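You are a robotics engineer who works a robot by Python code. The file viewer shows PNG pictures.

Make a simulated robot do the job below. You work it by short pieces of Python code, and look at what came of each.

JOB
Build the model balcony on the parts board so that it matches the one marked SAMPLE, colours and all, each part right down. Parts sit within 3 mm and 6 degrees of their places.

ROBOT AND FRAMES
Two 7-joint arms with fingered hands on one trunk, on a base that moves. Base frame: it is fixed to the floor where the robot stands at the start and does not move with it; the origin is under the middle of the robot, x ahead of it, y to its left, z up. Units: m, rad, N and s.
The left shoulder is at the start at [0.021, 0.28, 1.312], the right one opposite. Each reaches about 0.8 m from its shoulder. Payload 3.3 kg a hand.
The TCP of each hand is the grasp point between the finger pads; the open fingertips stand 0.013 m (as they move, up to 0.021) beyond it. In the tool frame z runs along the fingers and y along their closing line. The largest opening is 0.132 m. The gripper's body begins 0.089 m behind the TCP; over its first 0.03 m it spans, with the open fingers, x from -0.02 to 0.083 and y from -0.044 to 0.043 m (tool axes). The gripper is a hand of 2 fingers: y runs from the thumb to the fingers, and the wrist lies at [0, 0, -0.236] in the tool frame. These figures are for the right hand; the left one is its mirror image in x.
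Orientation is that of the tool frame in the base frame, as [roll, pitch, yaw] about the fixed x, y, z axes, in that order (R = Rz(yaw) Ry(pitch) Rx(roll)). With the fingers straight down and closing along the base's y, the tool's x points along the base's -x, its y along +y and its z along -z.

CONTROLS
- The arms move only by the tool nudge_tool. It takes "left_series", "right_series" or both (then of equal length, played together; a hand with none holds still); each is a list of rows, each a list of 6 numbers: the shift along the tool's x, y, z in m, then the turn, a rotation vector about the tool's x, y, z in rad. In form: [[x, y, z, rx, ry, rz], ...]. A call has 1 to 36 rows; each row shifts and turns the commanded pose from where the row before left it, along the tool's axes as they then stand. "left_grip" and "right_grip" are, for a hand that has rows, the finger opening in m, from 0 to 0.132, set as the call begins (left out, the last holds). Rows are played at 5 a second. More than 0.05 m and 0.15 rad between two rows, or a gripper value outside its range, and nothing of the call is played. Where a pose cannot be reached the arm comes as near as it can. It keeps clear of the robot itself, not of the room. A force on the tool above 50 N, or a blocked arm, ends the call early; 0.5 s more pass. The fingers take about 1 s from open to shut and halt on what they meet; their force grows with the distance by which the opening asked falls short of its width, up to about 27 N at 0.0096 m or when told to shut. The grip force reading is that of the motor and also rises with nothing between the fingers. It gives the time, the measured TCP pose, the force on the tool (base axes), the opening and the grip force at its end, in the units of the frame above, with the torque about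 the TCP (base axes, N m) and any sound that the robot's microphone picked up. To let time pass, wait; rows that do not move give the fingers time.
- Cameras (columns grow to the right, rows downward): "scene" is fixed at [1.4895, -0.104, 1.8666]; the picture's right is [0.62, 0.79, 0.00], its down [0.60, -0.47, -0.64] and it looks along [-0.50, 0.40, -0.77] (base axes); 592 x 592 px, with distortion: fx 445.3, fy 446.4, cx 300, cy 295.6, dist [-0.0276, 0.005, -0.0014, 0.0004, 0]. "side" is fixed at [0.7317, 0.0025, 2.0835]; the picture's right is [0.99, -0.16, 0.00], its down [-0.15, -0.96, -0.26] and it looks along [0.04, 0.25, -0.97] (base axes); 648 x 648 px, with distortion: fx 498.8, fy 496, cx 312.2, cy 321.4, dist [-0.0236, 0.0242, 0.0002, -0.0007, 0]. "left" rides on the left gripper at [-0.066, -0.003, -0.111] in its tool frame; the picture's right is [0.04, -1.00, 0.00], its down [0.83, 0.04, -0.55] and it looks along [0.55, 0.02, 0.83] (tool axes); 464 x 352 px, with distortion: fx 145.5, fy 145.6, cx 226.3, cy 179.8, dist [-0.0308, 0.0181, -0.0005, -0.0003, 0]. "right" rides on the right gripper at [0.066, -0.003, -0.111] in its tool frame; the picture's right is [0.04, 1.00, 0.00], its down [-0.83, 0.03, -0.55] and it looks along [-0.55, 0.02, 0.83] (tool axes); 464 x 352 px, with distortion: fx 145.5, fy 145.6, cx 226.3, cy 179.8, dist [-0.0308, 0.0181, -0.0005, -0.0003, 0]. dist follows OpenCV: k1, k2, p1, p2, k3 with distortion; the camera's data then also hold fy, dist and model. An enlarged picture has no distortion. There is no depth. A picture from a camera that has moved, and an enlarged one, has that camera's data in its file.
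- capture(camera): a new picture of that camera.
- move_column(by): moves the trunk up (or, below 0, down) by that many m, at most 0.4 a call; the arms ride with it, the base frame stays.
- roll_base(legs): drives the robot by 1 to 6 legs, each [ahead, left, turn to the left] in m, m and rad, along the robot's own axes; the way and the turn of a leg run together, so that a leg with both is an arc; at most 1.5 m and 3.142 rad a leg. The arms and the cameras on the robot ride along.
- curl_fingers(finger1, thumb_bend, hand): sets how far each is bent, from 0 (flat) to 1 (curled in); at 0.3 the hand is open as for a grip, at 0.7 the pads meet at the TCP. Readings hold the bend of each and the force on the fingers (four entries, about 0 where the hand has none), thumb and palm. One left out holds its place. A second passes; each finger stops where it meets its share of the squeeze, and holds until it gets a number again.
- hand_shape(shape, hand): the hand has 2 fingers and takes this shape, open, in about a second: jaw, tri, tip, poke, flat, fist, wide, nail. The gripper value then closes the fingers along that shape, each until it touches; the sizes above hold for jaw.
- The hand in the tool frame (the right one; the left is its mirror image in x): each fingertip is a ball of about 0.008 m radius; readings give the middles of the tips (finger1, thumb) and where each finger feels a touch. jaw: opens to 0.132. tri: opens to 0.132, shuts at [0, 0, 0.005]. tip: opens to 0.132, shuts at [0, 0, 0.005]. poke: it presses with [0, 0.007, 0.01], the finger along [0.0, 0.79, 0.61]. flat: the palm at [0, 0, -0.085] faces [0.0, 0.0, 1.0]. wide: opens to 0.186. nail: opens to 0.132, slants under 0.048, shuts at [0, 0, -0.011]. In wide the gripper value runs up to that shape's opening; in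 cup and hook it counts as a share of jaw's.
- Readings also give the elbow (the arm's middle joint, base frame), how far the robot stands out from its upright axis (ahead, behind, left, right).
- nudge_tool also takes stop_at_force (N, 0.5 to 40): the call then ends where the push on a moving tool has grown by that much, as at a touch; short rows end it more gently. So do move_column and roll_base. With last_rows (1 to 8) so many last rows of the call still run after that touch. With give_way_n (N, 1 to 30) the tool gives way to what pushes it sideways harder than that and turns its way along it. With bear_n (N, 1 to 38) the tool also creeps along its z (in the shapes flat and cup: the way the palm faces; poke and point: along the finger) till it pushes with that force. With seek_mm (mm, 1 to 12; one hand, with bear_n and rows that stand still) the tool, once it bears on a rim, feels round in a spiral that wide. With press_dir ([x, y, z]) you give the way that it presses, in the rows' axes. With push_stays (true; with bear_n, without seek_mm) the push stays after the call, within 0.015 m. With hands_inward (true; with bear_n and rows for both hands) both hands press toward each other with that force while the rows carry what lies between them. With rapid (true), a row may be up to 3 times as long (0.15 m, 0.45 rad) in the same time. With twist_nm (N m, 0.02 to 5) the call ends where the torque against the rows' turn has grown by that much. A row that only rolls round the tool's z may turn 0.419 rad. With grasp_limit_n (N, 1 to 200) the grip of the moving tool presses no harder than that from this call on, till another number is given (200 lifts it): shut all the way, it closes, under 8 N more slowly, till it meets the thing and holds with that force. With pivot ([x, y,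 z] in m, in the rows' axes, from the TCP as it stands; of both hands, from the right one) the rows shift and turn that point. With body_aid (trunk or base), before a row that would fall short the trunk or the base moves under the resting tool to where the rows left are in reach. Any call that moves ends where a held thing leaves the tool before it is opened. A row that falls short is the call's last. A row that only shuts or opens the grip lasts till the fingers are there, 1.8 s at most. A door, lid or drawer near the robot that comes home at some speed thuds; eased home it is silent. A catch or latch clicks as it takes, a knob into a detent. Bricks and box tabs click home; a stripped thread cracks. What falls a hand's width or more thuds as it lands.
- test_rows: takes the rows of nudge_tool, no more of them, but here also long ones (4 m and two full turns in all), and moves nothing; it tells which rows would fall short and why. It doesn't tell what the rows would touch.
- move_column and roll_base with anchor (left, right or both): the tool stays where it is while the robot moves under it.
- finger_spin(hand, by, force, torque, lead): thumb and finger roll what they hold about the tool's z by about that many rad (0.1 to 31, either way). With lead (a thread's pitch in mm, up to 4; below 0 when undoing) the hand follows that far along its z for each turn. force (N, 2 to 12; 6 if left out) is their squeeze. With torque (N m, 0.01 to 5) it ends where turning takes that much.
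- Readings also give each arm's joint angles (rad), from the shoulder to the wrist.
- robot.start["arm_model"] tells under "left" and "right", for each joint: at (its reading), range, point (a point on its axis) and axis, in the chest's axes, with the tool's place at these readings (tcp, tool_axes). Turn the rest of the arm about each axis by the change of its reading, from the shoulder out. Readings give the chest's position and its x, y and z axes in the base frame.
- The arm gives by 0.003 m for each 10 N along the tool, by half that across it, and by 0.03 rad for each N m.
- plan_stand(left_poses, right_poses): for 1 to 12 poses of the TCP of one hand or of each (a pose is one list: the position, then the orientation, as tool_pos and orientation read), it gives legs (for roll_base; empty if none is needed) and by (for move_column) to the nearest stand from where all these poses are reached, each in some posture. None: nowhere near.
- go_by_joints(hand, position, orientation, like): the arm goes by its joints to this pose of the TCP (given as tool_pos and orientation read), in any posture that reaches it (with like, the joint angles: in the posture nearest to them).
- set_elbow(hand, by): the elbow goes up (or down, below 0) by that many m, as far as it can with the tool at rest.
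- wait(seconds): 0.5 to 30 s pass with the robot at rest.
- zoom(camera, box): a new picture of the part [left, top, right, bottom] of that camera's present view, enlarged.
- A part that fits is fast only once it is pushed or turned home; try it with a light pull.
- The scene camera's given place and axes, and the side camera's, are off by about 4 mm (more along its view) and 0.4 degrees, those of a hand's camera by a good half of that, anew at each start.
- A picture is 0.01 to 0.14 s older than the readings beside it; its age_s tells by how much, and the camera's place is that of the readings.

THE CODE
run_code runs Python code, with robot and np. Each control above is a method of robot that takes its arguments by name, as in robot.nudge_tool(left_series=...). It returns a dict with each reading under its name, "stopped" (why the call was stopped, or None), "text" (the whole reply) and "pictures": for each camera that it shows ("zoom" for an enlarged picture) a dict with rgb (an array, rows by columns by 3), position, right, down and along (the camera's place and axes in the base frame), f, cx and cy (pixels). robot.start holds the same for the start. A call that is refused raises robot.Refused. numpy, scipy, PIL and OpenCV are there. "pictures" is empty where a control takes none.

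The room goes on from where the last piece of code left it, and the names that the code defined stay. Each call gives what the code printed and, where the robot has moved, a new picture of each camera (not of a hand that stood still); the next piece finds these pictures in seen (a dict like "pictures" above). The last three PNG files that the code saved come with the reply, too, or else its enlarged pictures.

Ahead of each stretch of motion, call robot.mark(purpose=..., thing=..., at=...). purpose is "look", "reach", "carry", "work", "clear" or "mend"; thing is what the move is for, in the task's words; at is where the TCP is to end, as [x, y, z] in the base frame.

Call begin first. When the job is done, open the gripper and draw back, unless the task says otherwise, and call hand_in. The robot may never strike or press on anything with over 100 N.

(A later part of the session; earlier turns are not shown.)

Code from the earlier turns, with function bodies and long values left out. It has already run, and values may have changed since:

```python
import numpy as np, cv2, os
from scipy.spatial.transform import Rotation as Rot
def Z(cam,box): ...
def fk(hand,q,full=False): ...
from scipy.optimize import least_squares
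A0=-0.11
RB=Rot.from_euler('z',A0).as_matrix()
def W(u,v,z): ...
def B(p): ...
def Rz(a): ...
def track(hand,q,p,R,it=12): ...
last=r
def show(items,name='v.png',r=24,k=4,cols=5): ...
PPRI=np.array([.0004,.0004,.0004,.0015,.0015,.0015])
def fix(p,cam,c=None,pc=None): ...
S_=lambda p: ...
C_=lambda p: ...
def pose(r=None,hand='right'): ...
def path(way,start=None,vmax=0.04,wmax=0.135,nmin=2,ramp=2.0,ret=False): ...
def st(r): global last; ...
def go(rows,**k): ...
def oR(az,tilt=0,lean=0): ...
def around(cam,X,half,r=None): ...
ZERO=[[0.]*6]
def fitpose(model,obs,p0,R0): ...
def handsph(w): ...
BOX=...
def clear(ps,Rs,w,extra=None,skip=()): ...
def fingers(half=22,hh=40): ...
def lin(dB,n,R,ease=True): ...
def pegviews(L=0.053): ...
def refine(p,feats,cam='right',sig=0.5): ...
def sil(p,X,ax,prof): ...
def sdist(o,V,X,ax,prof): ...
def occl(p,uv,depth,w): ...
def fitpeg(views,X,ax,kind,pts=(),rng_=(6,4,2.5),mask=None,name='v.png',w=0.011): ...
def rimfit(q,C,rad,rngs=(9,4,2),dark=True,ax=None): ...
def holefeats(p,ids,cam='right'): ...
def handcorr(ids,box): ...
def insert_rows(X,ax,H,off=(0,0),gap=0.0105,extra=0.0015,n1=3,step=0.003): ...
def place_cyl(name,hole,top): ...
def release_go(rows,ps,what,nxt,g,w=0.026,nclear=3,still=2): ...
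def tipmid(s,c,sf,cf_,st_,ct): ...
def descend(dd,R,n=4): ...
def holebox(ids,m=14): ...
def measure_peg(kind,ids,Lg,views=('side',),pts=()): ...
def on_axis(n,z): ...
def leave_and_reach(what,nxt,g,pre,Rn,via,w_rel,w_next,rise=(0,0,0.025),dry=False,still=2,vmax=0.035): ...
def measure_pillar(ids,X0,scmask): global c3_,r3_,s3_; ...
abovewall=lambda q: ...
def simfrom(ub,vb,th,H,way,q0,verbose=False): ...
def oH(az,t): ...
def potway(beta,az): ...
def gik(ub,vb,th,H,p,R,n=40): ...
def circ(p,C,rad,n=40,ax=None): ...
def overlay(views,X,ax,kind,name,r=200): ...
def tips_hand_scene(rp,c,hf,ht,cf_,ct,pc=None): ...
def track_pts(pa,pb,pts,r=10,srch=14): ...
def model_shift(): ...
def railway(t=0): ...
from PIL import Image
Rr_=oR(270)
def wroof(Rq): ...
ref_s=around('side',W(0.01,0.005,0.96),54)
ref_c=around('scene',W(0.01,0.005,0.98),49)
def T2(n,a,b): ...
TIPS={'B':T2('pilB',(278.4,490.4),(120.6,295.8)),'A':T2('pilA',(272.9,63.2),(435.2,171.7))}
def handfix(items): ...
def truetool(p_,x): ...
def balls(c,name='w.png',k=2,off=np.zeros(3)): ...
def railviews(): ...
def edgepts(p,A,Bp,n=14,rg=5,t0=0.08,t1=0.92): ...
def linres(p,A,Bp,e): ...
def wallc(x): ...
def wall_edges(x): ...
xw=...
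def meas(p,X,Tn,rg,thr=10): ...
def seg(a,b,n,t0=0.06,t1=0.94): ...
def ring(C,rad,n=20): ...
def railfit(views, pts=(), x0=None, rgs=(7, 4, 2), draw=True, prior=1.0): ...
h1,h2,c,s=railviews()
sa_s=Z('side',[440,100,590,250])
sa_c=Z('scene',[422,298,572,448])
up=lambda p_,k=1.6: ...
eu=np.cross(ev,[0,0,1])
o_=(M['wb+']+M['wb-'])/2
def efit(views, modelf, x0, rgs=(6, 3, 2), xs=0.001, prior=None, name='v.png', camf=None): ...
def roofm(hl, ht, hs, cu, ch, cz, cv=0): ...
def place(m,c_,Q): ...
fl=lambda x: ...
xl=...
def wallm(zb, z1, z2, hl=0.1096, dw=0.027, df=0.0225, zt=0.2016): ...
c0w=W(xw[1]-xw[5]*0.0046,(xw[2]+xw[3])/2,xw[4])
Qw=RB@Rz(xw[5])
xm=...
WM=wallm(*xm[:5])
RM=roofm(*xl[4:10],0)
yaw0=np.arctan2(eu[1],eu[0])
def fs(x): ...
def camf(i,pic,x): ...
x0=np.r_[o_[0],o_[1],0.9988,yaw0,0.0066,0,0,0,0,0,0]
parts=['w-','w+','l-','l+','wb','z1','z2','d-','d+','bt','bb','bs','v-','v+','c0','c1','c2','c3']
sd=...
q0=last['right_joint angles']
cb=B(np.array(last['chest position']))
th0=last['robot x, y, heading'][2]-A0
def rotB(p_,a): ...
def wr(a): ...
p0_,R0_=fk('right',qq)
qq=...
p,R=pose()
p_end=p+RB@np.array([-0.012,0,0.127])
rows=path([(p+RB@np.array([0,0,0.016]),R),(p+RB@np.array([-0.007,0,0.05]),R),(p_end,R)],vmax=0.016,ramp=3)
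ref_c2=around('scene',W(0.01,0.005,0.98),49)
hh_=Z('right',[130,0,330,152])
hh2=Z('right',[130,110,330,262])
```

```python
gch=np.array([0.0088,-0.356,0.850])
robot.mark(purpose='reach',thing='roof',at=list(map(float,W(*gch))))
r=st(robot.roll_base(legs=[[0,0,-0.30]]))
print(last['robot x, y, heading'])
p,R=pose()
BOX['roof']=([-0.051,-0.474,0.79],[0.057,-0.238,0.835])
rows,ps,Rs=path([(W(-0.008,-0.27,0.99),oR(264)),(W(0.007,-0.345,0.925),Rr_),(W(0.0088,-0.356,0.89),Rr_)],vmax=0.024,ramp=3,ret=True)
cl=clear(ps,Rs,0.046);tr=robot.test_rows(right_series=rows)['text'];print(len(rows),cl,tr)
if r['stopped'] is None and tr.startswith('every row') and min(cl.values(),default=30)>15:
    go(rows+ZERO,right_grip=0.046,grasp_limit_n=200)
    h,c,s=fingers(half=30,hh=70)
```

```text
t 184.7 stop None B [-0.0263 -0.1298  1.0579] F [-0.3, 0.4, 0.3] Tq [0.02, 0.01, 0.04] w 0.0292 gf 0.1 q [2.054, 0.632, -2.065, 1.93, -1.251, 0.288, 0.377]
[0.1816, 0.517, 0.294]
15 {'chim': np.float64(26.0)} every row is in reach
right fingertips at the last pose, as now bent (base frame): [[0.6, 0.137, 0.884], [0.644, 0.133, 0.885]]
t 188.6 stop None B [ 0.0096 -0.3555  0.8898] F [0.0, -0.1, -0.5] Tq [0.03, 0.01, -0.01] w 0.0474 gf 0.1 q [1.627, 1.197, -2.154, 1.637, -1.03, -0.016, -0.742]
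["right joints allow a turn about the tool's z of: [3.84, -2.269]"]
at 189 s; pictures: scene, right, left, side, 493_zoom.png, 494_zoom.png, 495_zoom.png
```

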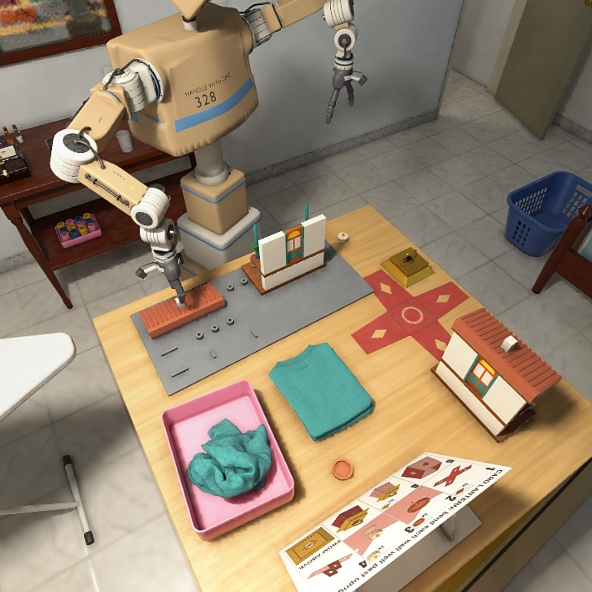

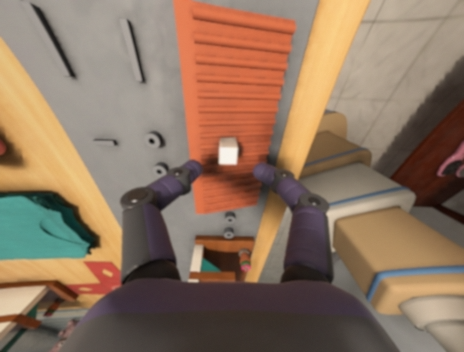

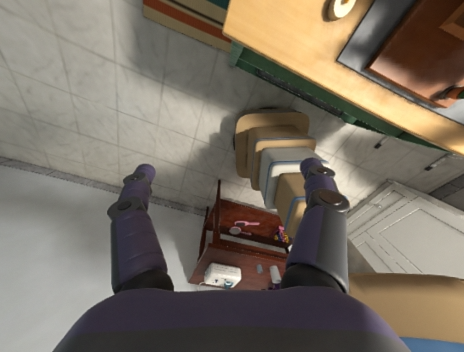

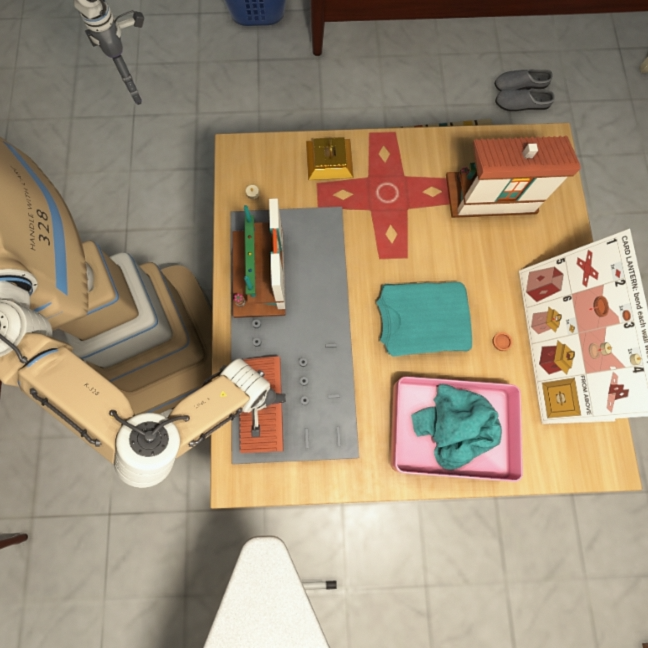

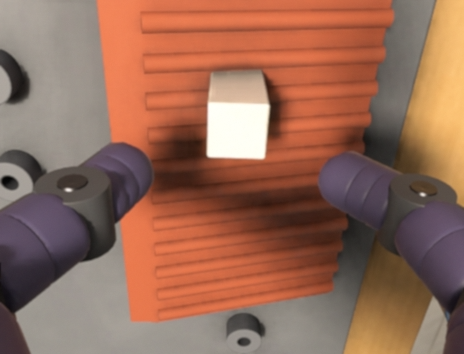

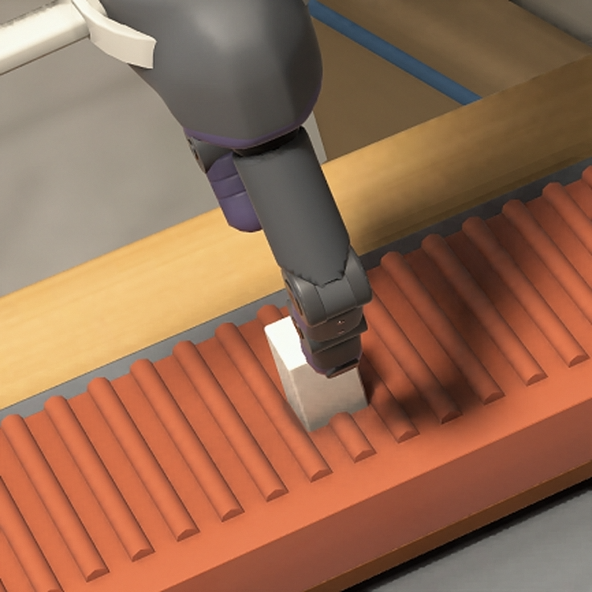

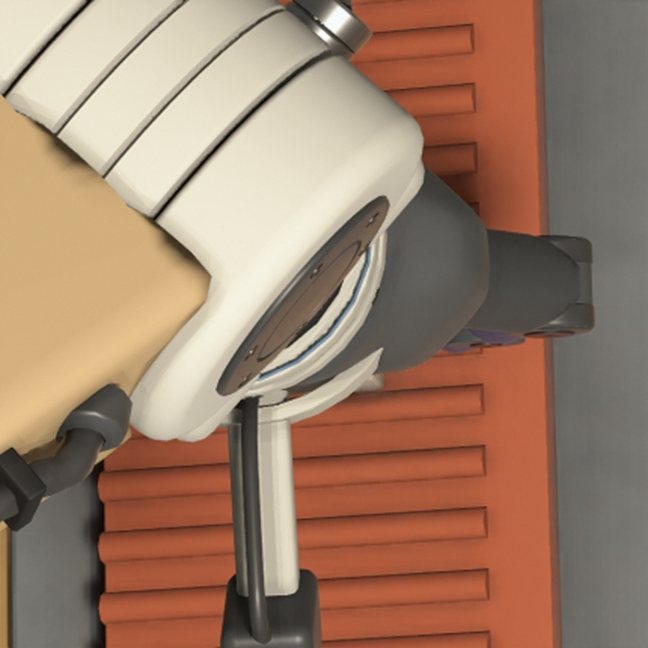

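```python
LM=fl(xl)
h1=Z('right',[130,0,330,152]);h2=Z('right',[130,100,330,252])
xh,sd=efit([(h1,['bt','c0','c1','c2','t-']),(h2,['c0','c1','c2','t+','bt'])],lambda x:LM,np.zeros(6),rgs=(8,4,2),camf=lambda i,pic,x:fix(pic,'right',pc=x),prior=lambda x:x/(PPRI*[2,2,2,1,1,1]))
pt,Rt=truetool(h1,xh);print(xh,'true TCP',B(pt),'read',B(pose()[0]),'rot err deg',np.degrees(RB.T@Rot.from_matrix(Rt@Rr_.T).as_rotvec()))
balls(c)
ref_s2=around('side',W(0.01,0.005,0.96),54);ref_c2=around('scene',W(0.01,0.005,0.98),49)
s_,c_=S_(ref_s2),C_(ref_c2);xw2=xw.copy()
for rg in(4,2):
    D=[(p_,i,edgepts(p_,*e,rg=rg)) for p_ in(s_,c_) for i,e in enumerate(wall_edges(xw2))]
    so=least_squares(lambda x:np.concatenate([linres(p_,*wall_edges(x)[i],e) for p_,i,e in D]),xw2,x_scale=1e-3,loss='cauchy',f_scale=0.5);xw2=so.x
print(xw,xw2)
show([(ref_s,(278.4,490.4)),(ref_s,(272.9,63.2)),(ref_c,(120.6,295.8)),(ref_c,(435.2,171.7)),(ref_s2,(278.4,490.4)),(ref_s2,(272.9,63.2)),(ref_c2,(120.6,295.8)),(ref_c2,(435.2,171.7))],'s.png',r=18,k=7,cols=4)
```

```text
med 0.2 n 53
[-0.0002 -0.0012 -0.0001  0.0071  0.      0.0026] true TCP [ 0.0098 -0.3557  0.8897] read [ 0.0096 -0.3555  0.8898] rot err deg [0.5249 0.0253 0.1692]
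[ 0.0536  0.0735 -0.105   0.1142  1.0041  0.0008] [ 0.0536  0.0735 -0.105   0.1142  1.0041  0.0008]
at 189 s; pictures: w.png, s.png
```

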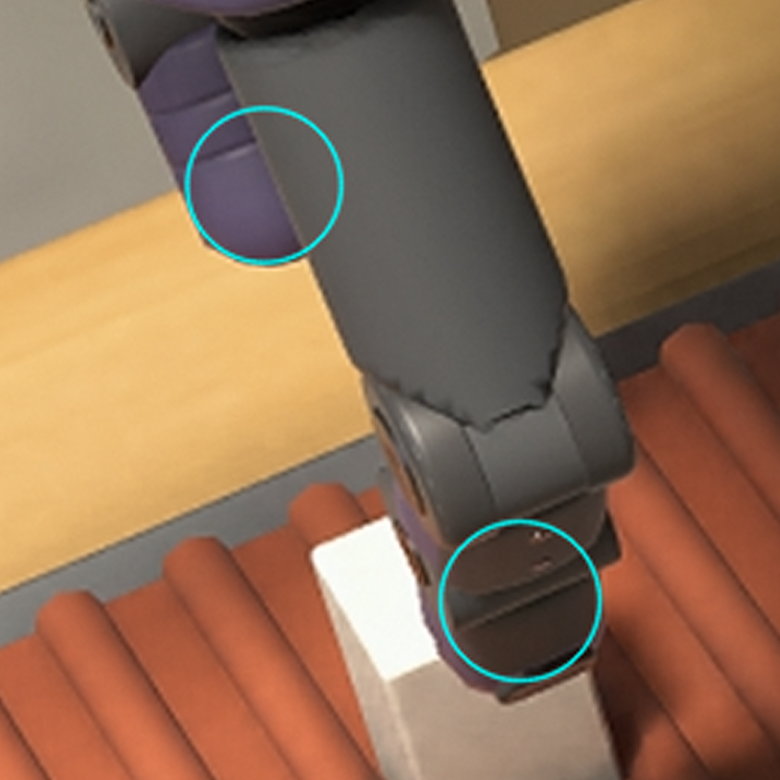

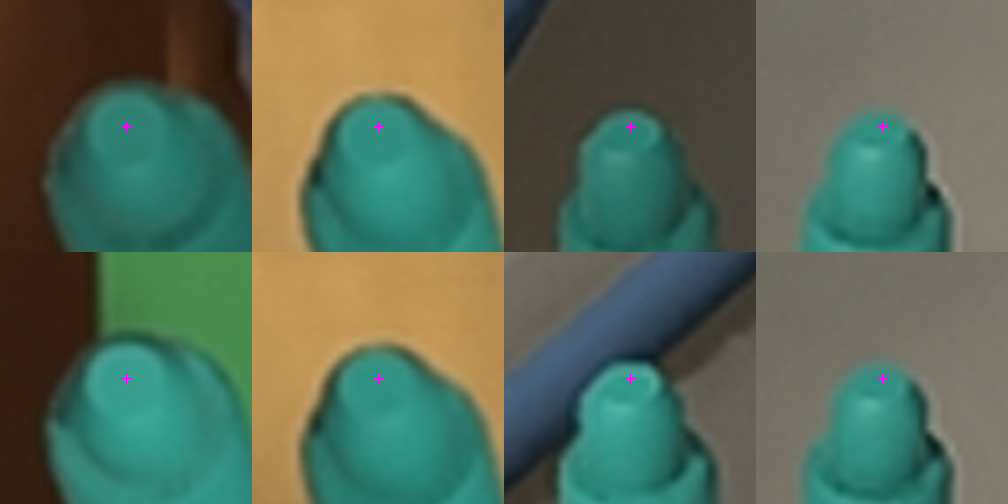

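```python
p,R=pose()
go(descend([-0.0002,-0.0003,-0.038],R,4)+ZERO,stop_at_force=4)
h1=Z('right',[130,0,330,152]);h2=Z('right',[130,100,330,252]);c=around('scene',W(0.009,-0.356,0.85),30)
xh,sd=efit([(h1,['bt']),(h2,['c0','c1','c2','t+','bt'])],lambda x:LM,np.zeros(6),rgs=(8,4,2),camf=lambda i,pic,x:fix(pic,'right',pc=x),prior=lambda x:x/(PPRI*[2,2,2,1,1,1]))
pt,Rt=truetool(h1,xh);print(xh,'true TCP',B(pt),'read',B(pose()[0]),'rot err deg',np.degrees(RB.T@Rot.from_matrix(Rt@Rr_.T).as_rotvec()))
balls(c);Image.fromarray(np.vstack([h1['rgb'],h2['rgb']])).save('v.png')
```

```text
t 190.5 stop None B [ 0.0077 -0.3571  0.8519] F [-0.7, 0.0, -0.4] Tq [-0.02, 0.02, -0.04] w 0.0474 gf 0.1 q [1.499, 1.145, -2.164, 1.553, -0.904, -0.019, -0.763]
["right joints allow a turn about the tool's z of: [3.84, -2.269]"]
med 0.22 n 50
[-0.0004  0.0003 -0.0005  0.0044  0.0001  0.0015] true TCP [ 0.008  -0.3566  0.8528] read [ 0.0077 -0.3571  0.8519] rot err deg [0.3668 0.1074 0.1156]
at 191 s; pictures: scene, right, side, w.png, v.png
```

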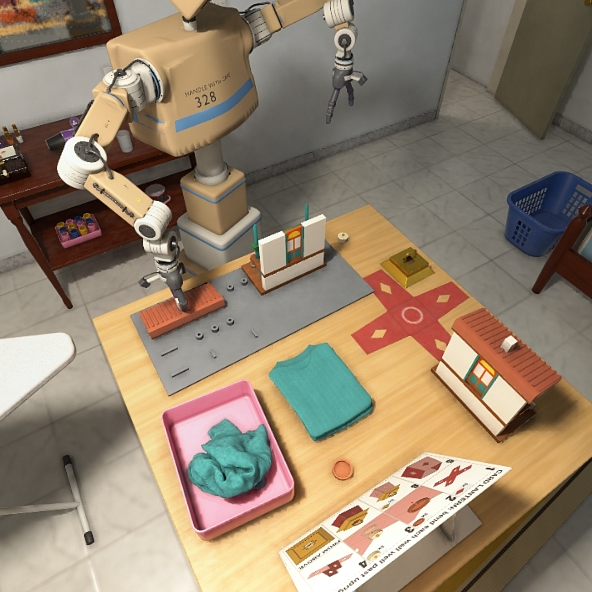

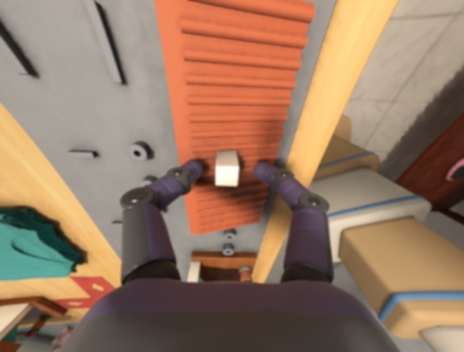

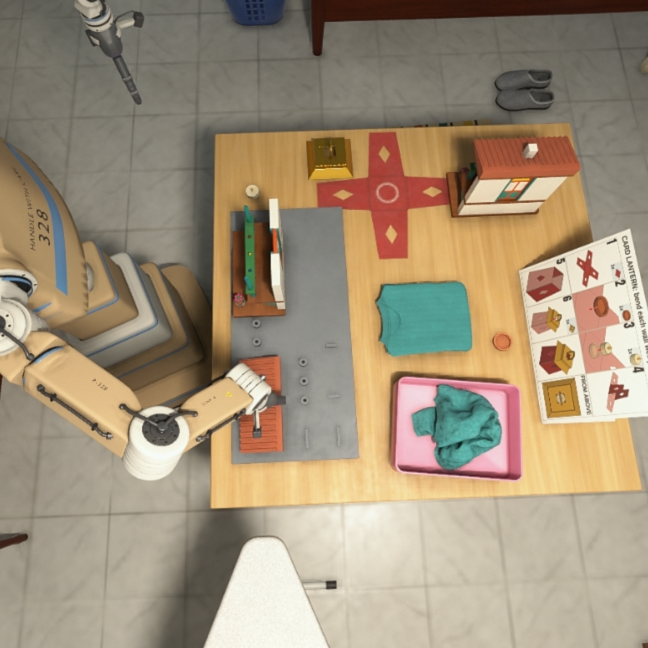

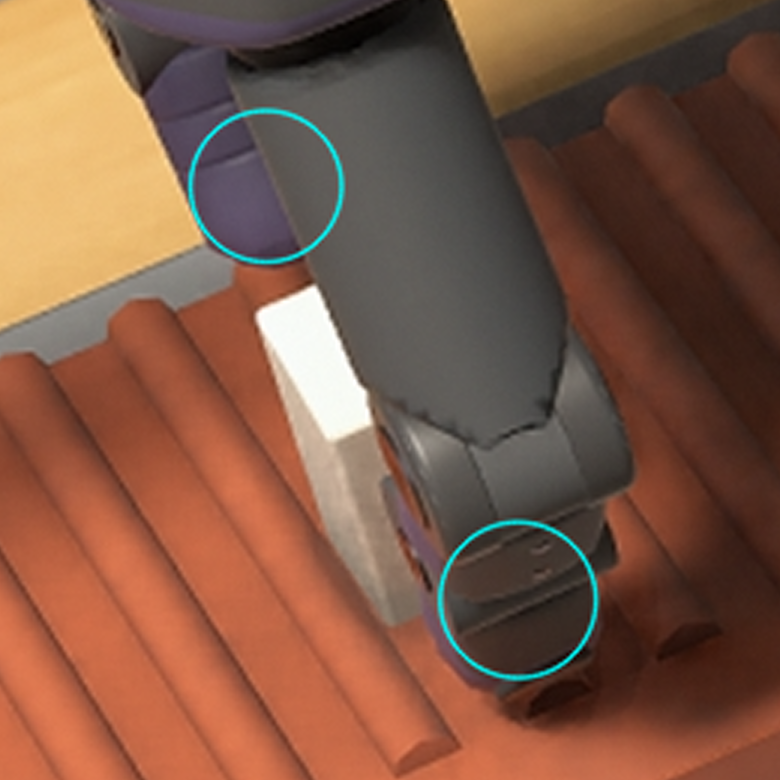

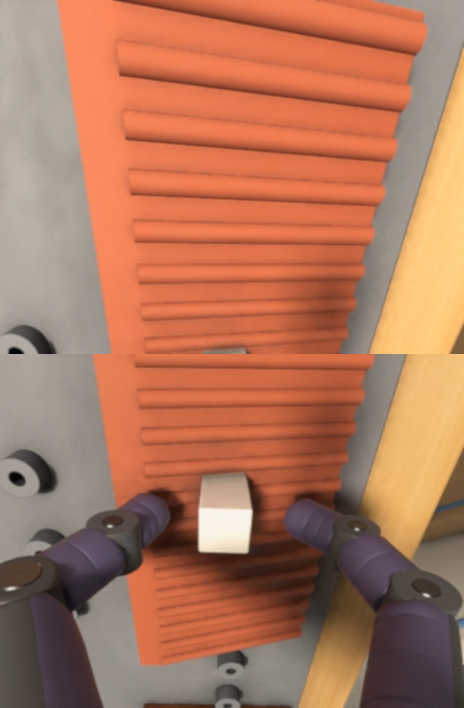

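```python
p,R=pose()
go(lin([0.0013,0.0005,-0.0008],1,R)+ZERO*6,right_grip=0.0,grasp_limit_n=200)
print(last['right_touch'],last['right_fingertips'],last['right_finger forces'])
h1=Z('right',[130,0,330,152]);h2=Z('right',[130,100,330,252]);c=around('scene',W(0.003,-0.356,0.83),50);s=around('side',W(0.003,-0.356,0.83),56)
RM=roofm(*xl[4:11])
def fr(x): return place(RM,W(*x[:3]),RB@Rot.from_rotvec(x[3:6]).as_matrix())
xr,sd=efit([(S_(s),['t-','t+','bt']),(C_(c),['bt','bb','bs','v-','v+','t-','t+'])],fr,[0.0566,-0.356,0.7968,0,0,0.0012],prior=lambda x:x[4:5]/0.005,name='w.png')
print(xr,sd);Image.fromarray(np.vstack([h1['rgb'],h2['rgb']])).save('v.png')
```

```text
t 192.4 stop None B [ 0.0089 -0.3574  0.8494] F [-0.5, 0.2, 0.5] Tq [-0.01, 0.02, 0.0] w 0.0182 gf 27.4 q [1.496, 1.14, -2.164, 1.545, -0.901, -0.016, -0.764]
["right joints allow a turn about the tool's z of: [3.84, -2.269]"]
[[-0.0005, 0.0102, 0.0048], [0.0003, -0.0106, 0.0036]] [[-0.0001, 0.0157, 0.0038], [0.0002, -0.0158, 0.0036]] [16.7, 0.0, 0.0, 0.0, 16.3, 0.0]
med 0.19 n 108
[ 0.057  -0.3561  0.797  -0.0006 -0.0008  0.0018] [0.0001 0.0001 0.0001 0.0014 0.0024 0.0008]
at 192 s; pictures: scene, right, side, w.png, v.png
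```

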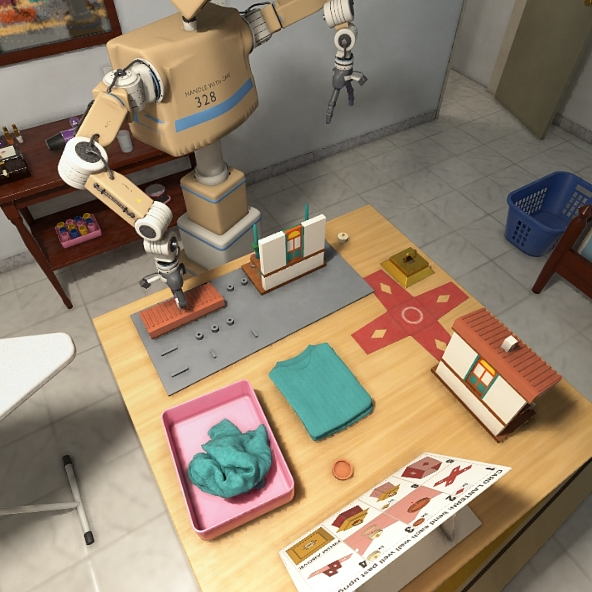

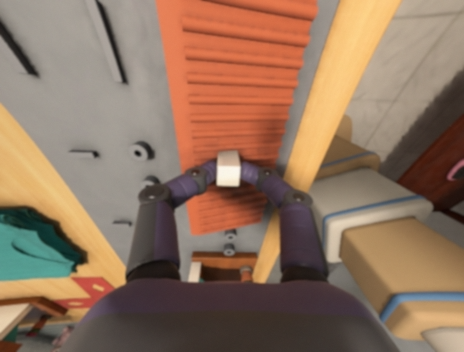

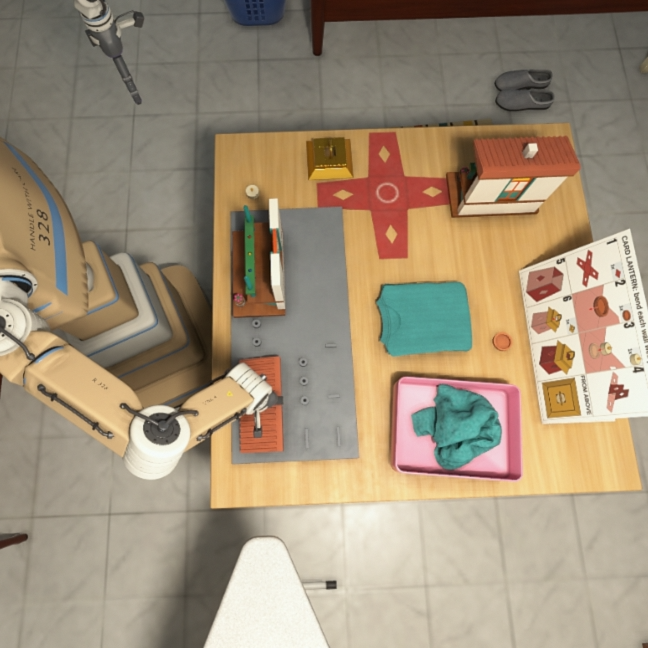

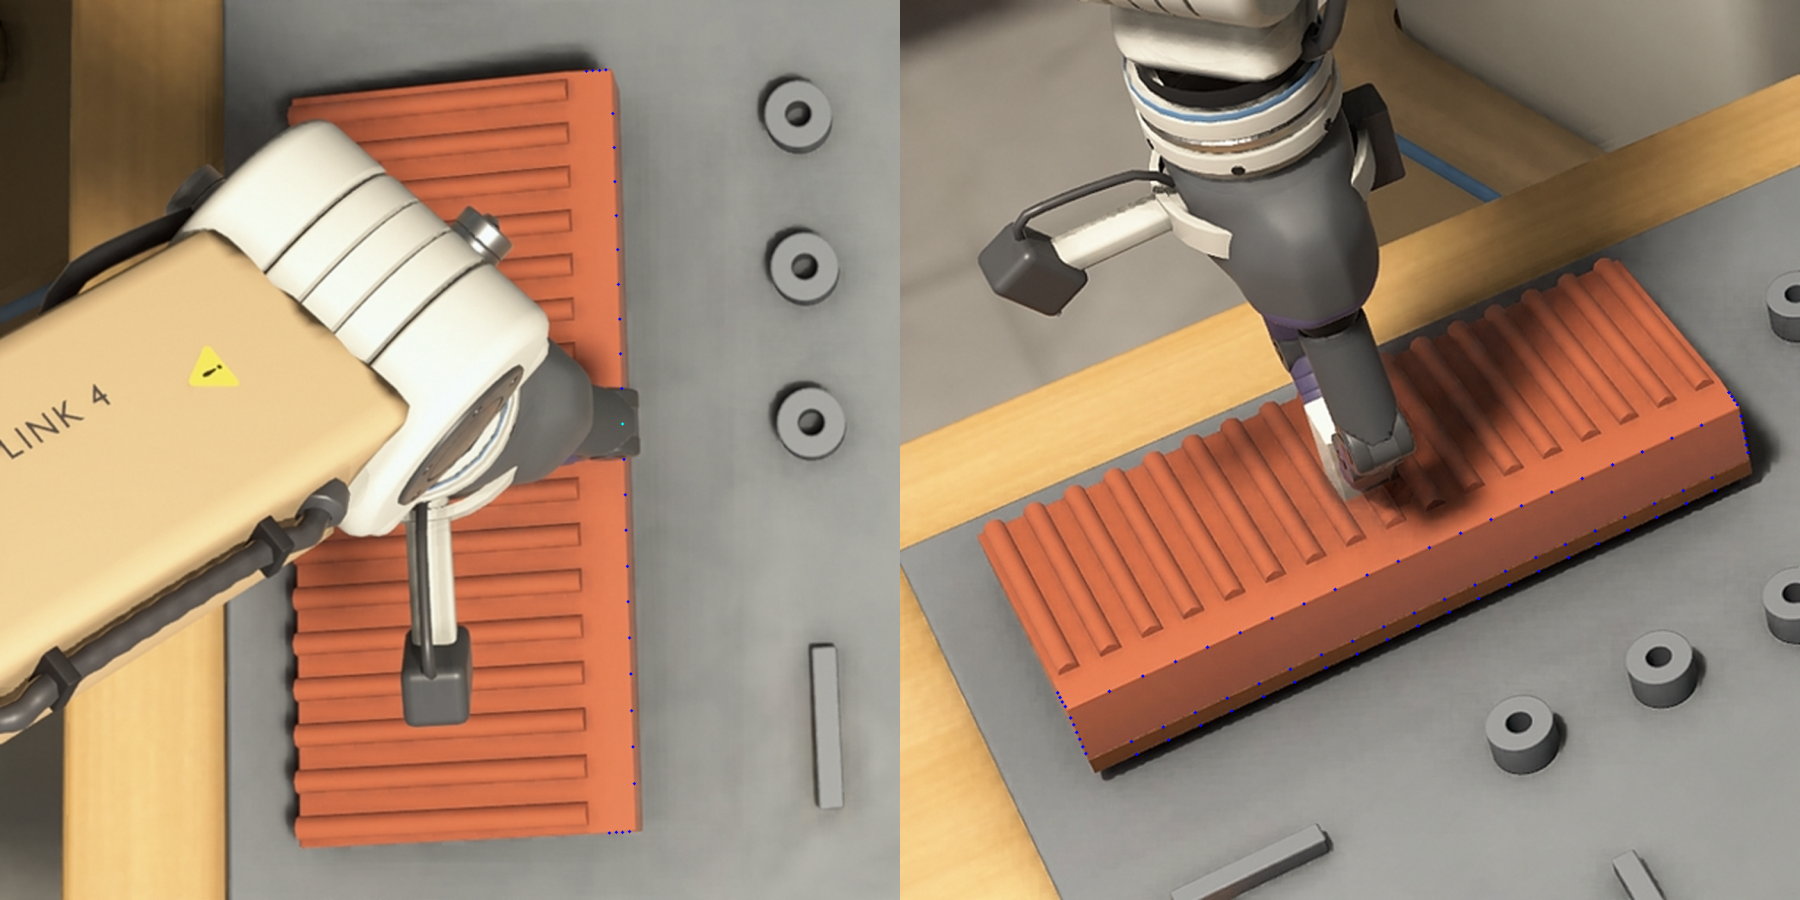

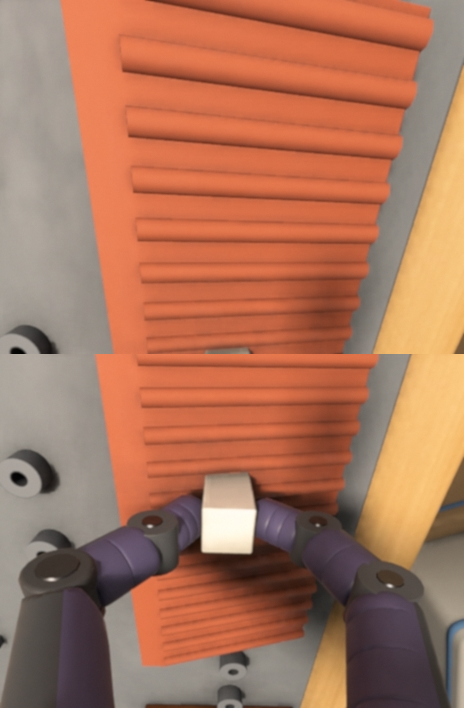

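```python
p,R=pose();p_g=p.copy();h1a,h2a=h1,h2
robot.mark(purpose='carry',thing='roof',at=list(map(float,W(0.0316,0.004,1.0565))))
go(lin([0.002,0,0.045],6,R)+ZERO*2)
print(last['right_touch'],last['right_fingertips'],last['right_finger forces'])
p,R=pose();dB=RB.T@(p-p_g)
h1=Z('right',[130,0,330,152]);h2=Z('right',[130,100,330,252]);c=around('scene',W(0.003,-0.356,0.875),52);s=around('side',W(0.003,-0.356,0.875),58)
xr,sd=efit([(S_(s),['t-','t+','bt']),(C_(c),['bt','bb','bs','v-','v+','t-','t+'])],fr,np.r_[xr[:3]+dB,0,0,0.0012],prior=lambda x:x[4:5]/0.03,name='w.png',rgs=(10,5,2))
print(xr,sd,dB);Image.fromarray(np.hstack([np.vstack([h1a['rgb'],h2a['rgb']]),np.vstack([h1['rgb'],h2['rgb']])])).save('v.png')
```

```text
t 194.1 stop None B [ 0.0116 -0.3551  0.8957] F [0.6, 0.9, -2.7] Tq [-0.03, 0.02, 0.02] w 0.0173 gf 26.3 q [1.627, 1.204, -2.121, 1.635, -1.065, -0.012, -0.75]
["right joints allow a turn about the tool's z of: [3.84, -2.269]"]
[[0.0004, 0.0101, 0.0037], [-0.0006, -0.0094, 0.0036]] [[-0.0001, 0.0157, 0.0038], [0.0002, -0.0158, 0.0036]] [23.6, 0.1, 0.0, 0.0, 23.5, 0.0]
med 0.2 n 107
[ 0.062  -0.3565  0.846  -0.0033  0.0005  0.0007] [0.0001 0.0001 0.0001 0.0014 0.0029 0.0008] [0.0028 0.0023 0.0463]
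at 194 s; pictures: scene, right, side, w.png, v.png
```

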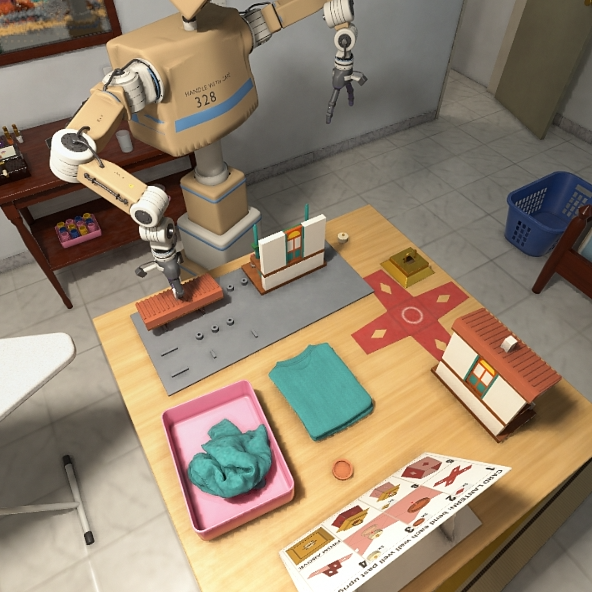

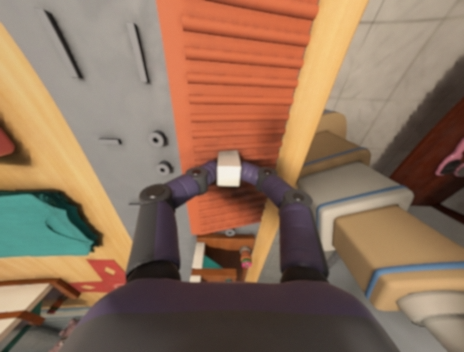

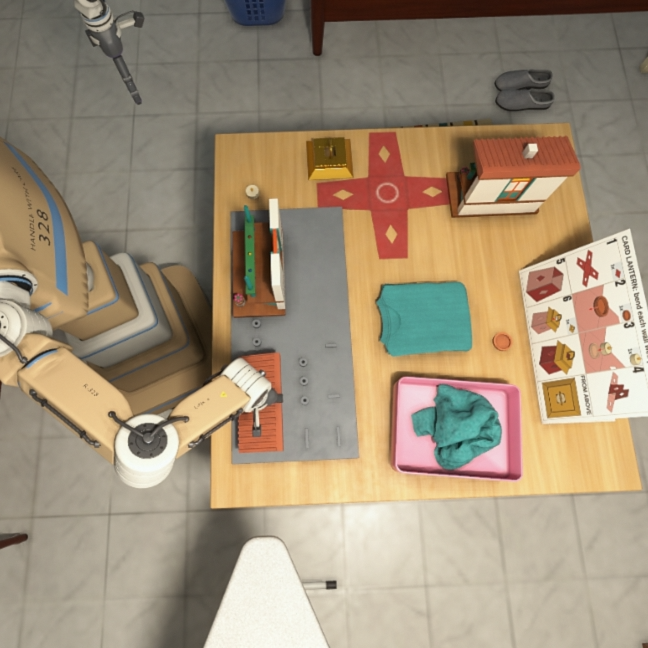

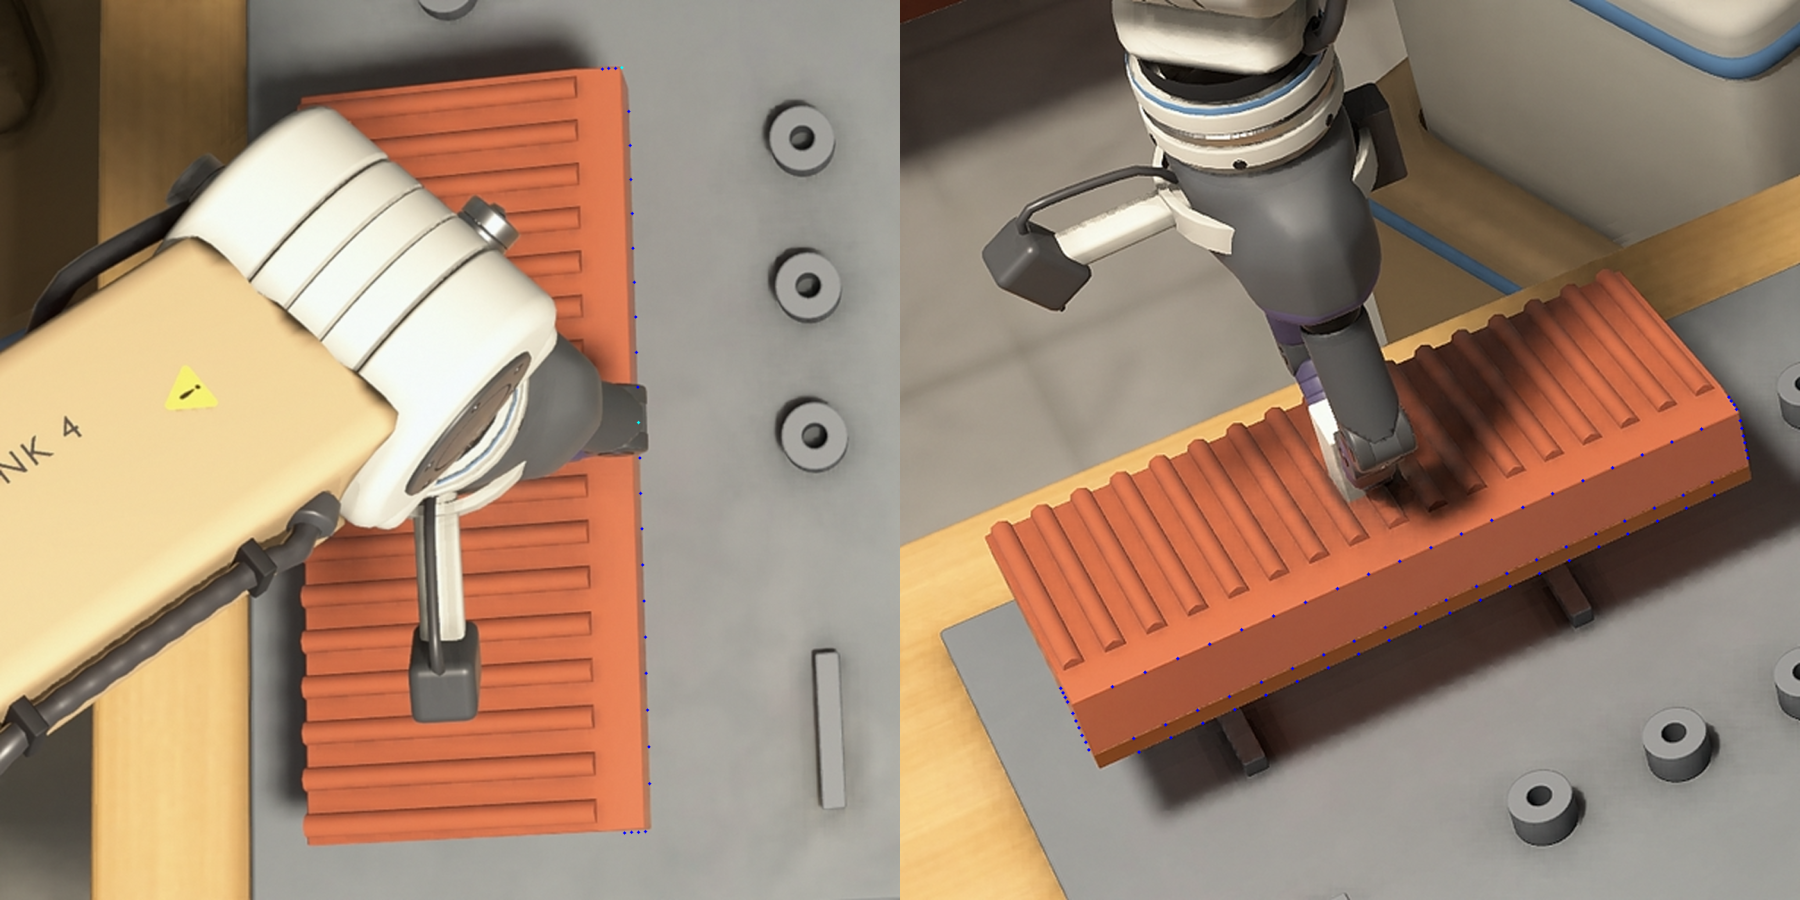

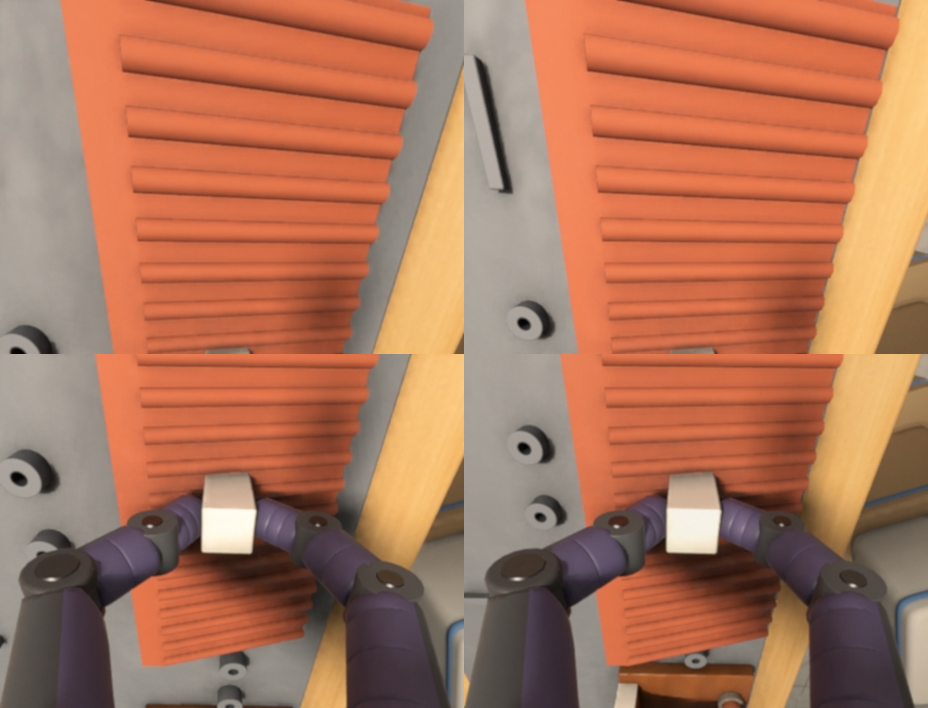

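```python
for k in ('roof','chim'): BOX.pop(k,None)
exf=np.array([[a,b,0.0545-0.006,0.006] for a in np.linspace(-0.113,0.113,20) for b in np.linspace(-0.043,0.055,9)])
rows,ps,Rs=path([(W(0.016,-0.35,0.97),Rr_),(W(0.03,-0.325,1.06),Rr_),(W(0.04,-0.25,1.108),Rr_),(W(0.04,-0.1,1.112),Rr_),(W(0.034,-0.015,1.102),Rr_),(W(0.032,0.003,1.09),Rr_)],vmax=0.019,ramp=3.5,ret=True)
cl=clear(ps,Rs,0.018,extra=exf);tr=robot.test_rows(right_series=rows)['text'];print(len(rows),cl,tr)
if tr.startswith('every row') and min(cl.values(),default=30)>15 and len(rows)<36:
    go(rows+ZERO)
    h1=Z('right',[130,0,330,152]);h2=Z('right',[130,100,330,252]);c=around('scene',W(0.03,0.005,1.03),58);s=around('side',W(0.03,0.005,1.05),68)
    Image.fromarray(np.hstack([np.vstack([h1a['rgb'],h2a['rgb']]),np.vstack([h1['rgb'],h2['rgb']])])).save('v.png');Image.fromarray(np.array(c['rgb'])).save('c.png');Image.fromarray(np.array(s['rgb'])).save('s.png')
```

```text
31 {'pilA': np.float64(23.5), 'pilB': np.float64(23.5)} every row is in reach
right fingertips at the last pose, as now bent (base frame): [[0.67, 0.49, 1.086], [0.699, 0.487, 1.086]]
t 201.4 stop None B [0.0321 0.0018 1.0892] F [-0.3, 0.4, -3.7] Tq [0.01, 0.01, 0.02] w 0.0173 gf 27.3 q [2.007, 0.105, -2.14, 1.161, -1.26, 0.593, -0.147]
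["right joints allow a turn about the tool's z of: [3.142, -3.142]"]
at 201 s; pictures: scene, right, side, v.png, c.png, s.png
```

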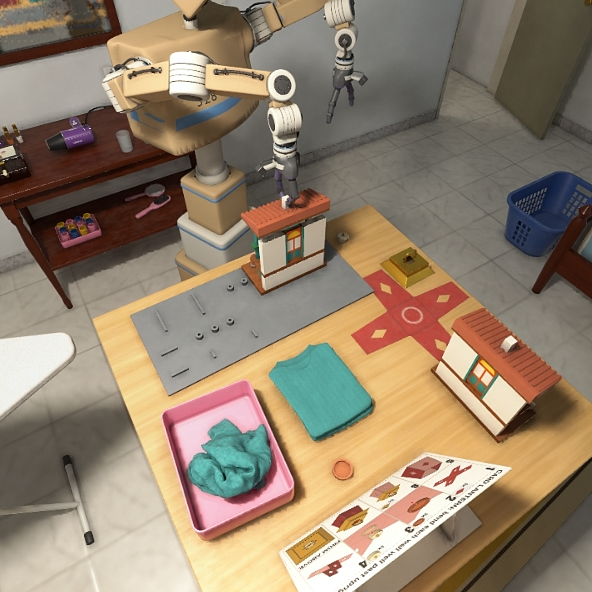

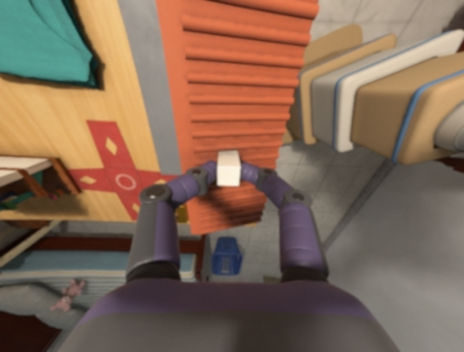

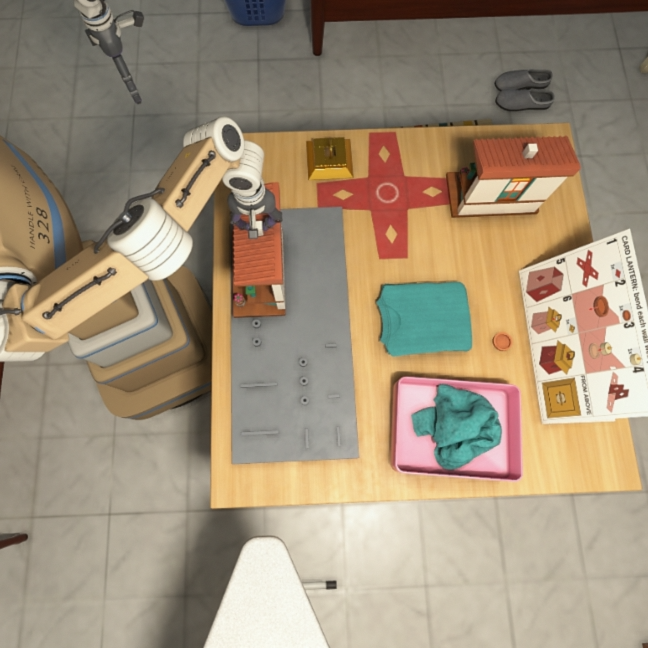

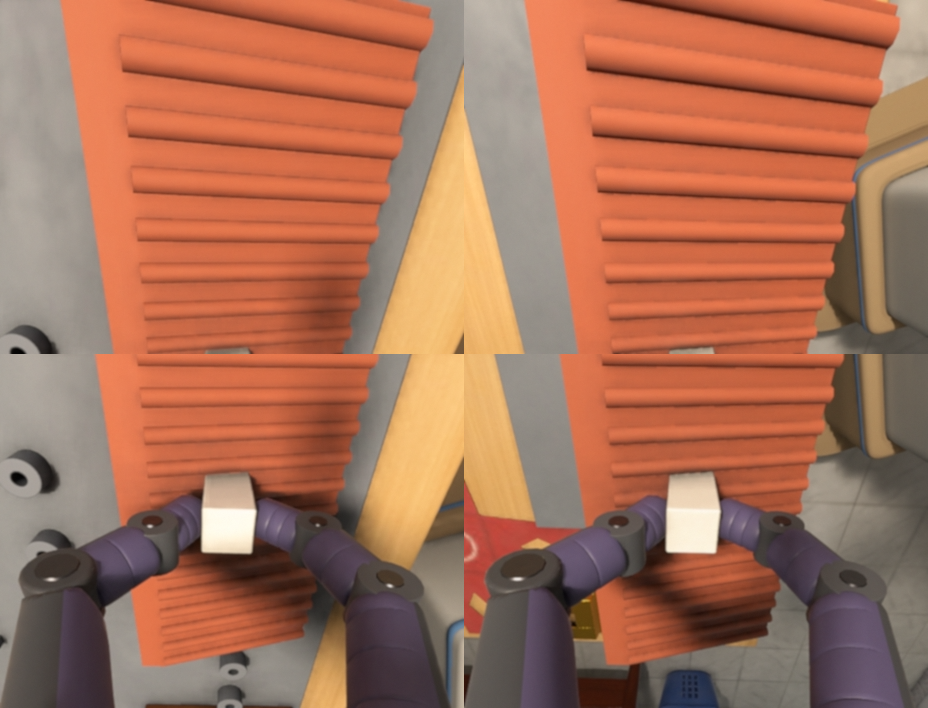

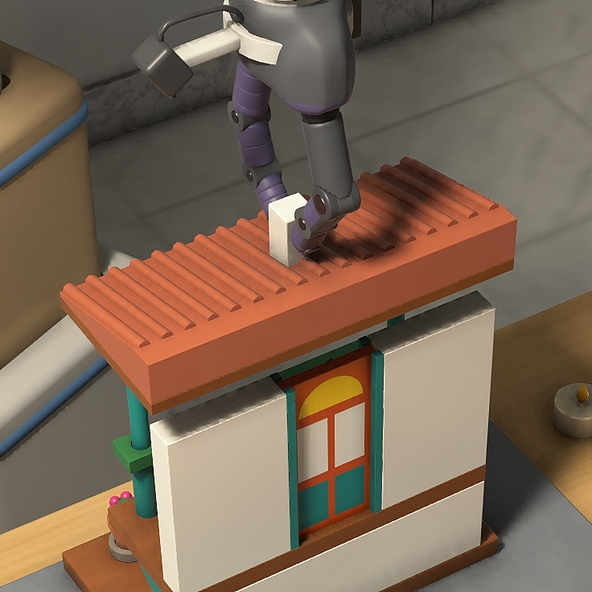

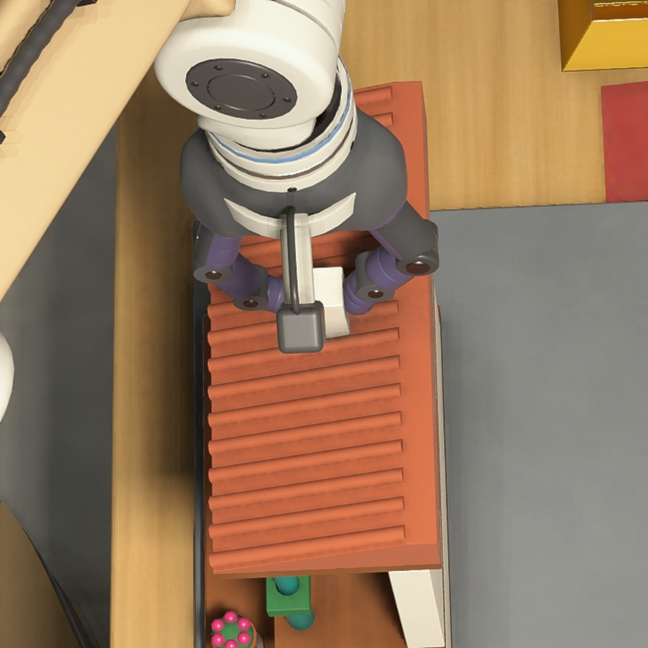

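```python
hl=xl[4]
RM['bbS']=np.vstack([seg([0,-hl,0],[0,0.0,0],12),seg([0,0.06,0],[0,hl,0],6)])
RM['btS']=np.vstack([seg([0,-hl,xl[5]],[0,-0.01,xl[5]],12),seg([0,0.05,xl[5]],[0,hl,xl[5]],6)])
RM['ss-']=seg([0,-hl,xl[6]],[-0.09,-hl,xl[6]],10)
def rooffit(s,c,x0,rgs=(3,2)):
    x_,sd=efit([(S_(s),['t+','bbS','s-','v-','ss-']),(C_(c),['bt','bb','bs','v-','v+','t-','t+','s-','c0','c3'])],fr,x0,name='w.png',rgs=rgs)
    Q=Rot.from_rotvec(x_[3:6]).as_matrix();Hs=[x_[:3]+Q@np.array([-0.0828,sg*0.0899,0]) for sg in(-1,1)]
    print('back mid',x_[:3],'rot deg',np.degrees(x_[3:6]).round(2),'sd',sd.round(4));print('holes',np.array(Hs),'tips',B(TIPS['B']),B(TIPS['A']));return x_,Hs
# start from corner points
m_={'bt-':[0,-hl,xl[5]],'bt+':[0,hl,xl[5]],'bb-':[0,-hl,0],'bb+':[0,hl,0]}
p0_,R0_=fitpose({**m_,'ch':[xl[7]+xl[8],-xl[8],xl[9]]},[(C_(c),'bt-',(148.5,365)),(C_(c),'bt+',(517,220)),(C_(c),'bb-',(152,414)),(C_(c),'bb+',(513,268)),(S_(s),'bt+',(421,81)),(S_(s),'bb-',(442,568)),(S_(s),'bt-',(437,544)),(S_(s),'ch',(344,303))],W(0.08,0.003,1.035),RB)
x0=np.r_[B(p0_),Rot.from_matrix(RB.T@R0_).as_rotvec()];print(x0)
xr,Hs=rooffit(s,c,x0)
```

```text
res [ 0.2 -0.5  0.7 -0.7 -0.3  0.3 -0.4  0.9 -0.1 -1.1 -1.   0.8  0.8 -1.5  0.2  1.8]
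[ 0.0805  0.0019  1.037  -0.0114  0.0208  0.0043]
med 0.43 n 145
back mid [0.0815 0.0013 1.0376] rot deg [-0.54  0.31  0.32] sd [0.0001 0.0001 0.0001 0.0011 0.003  0.0008]
holes [[-0.0008 -0.0891  1.0389]
 [-0.0018  0.0907  1.0372]] tips [-0.0029 -0.0846  1.0118] [-0.0029  0.0951  1.0118]
at 201 s; pictures: w.png
```

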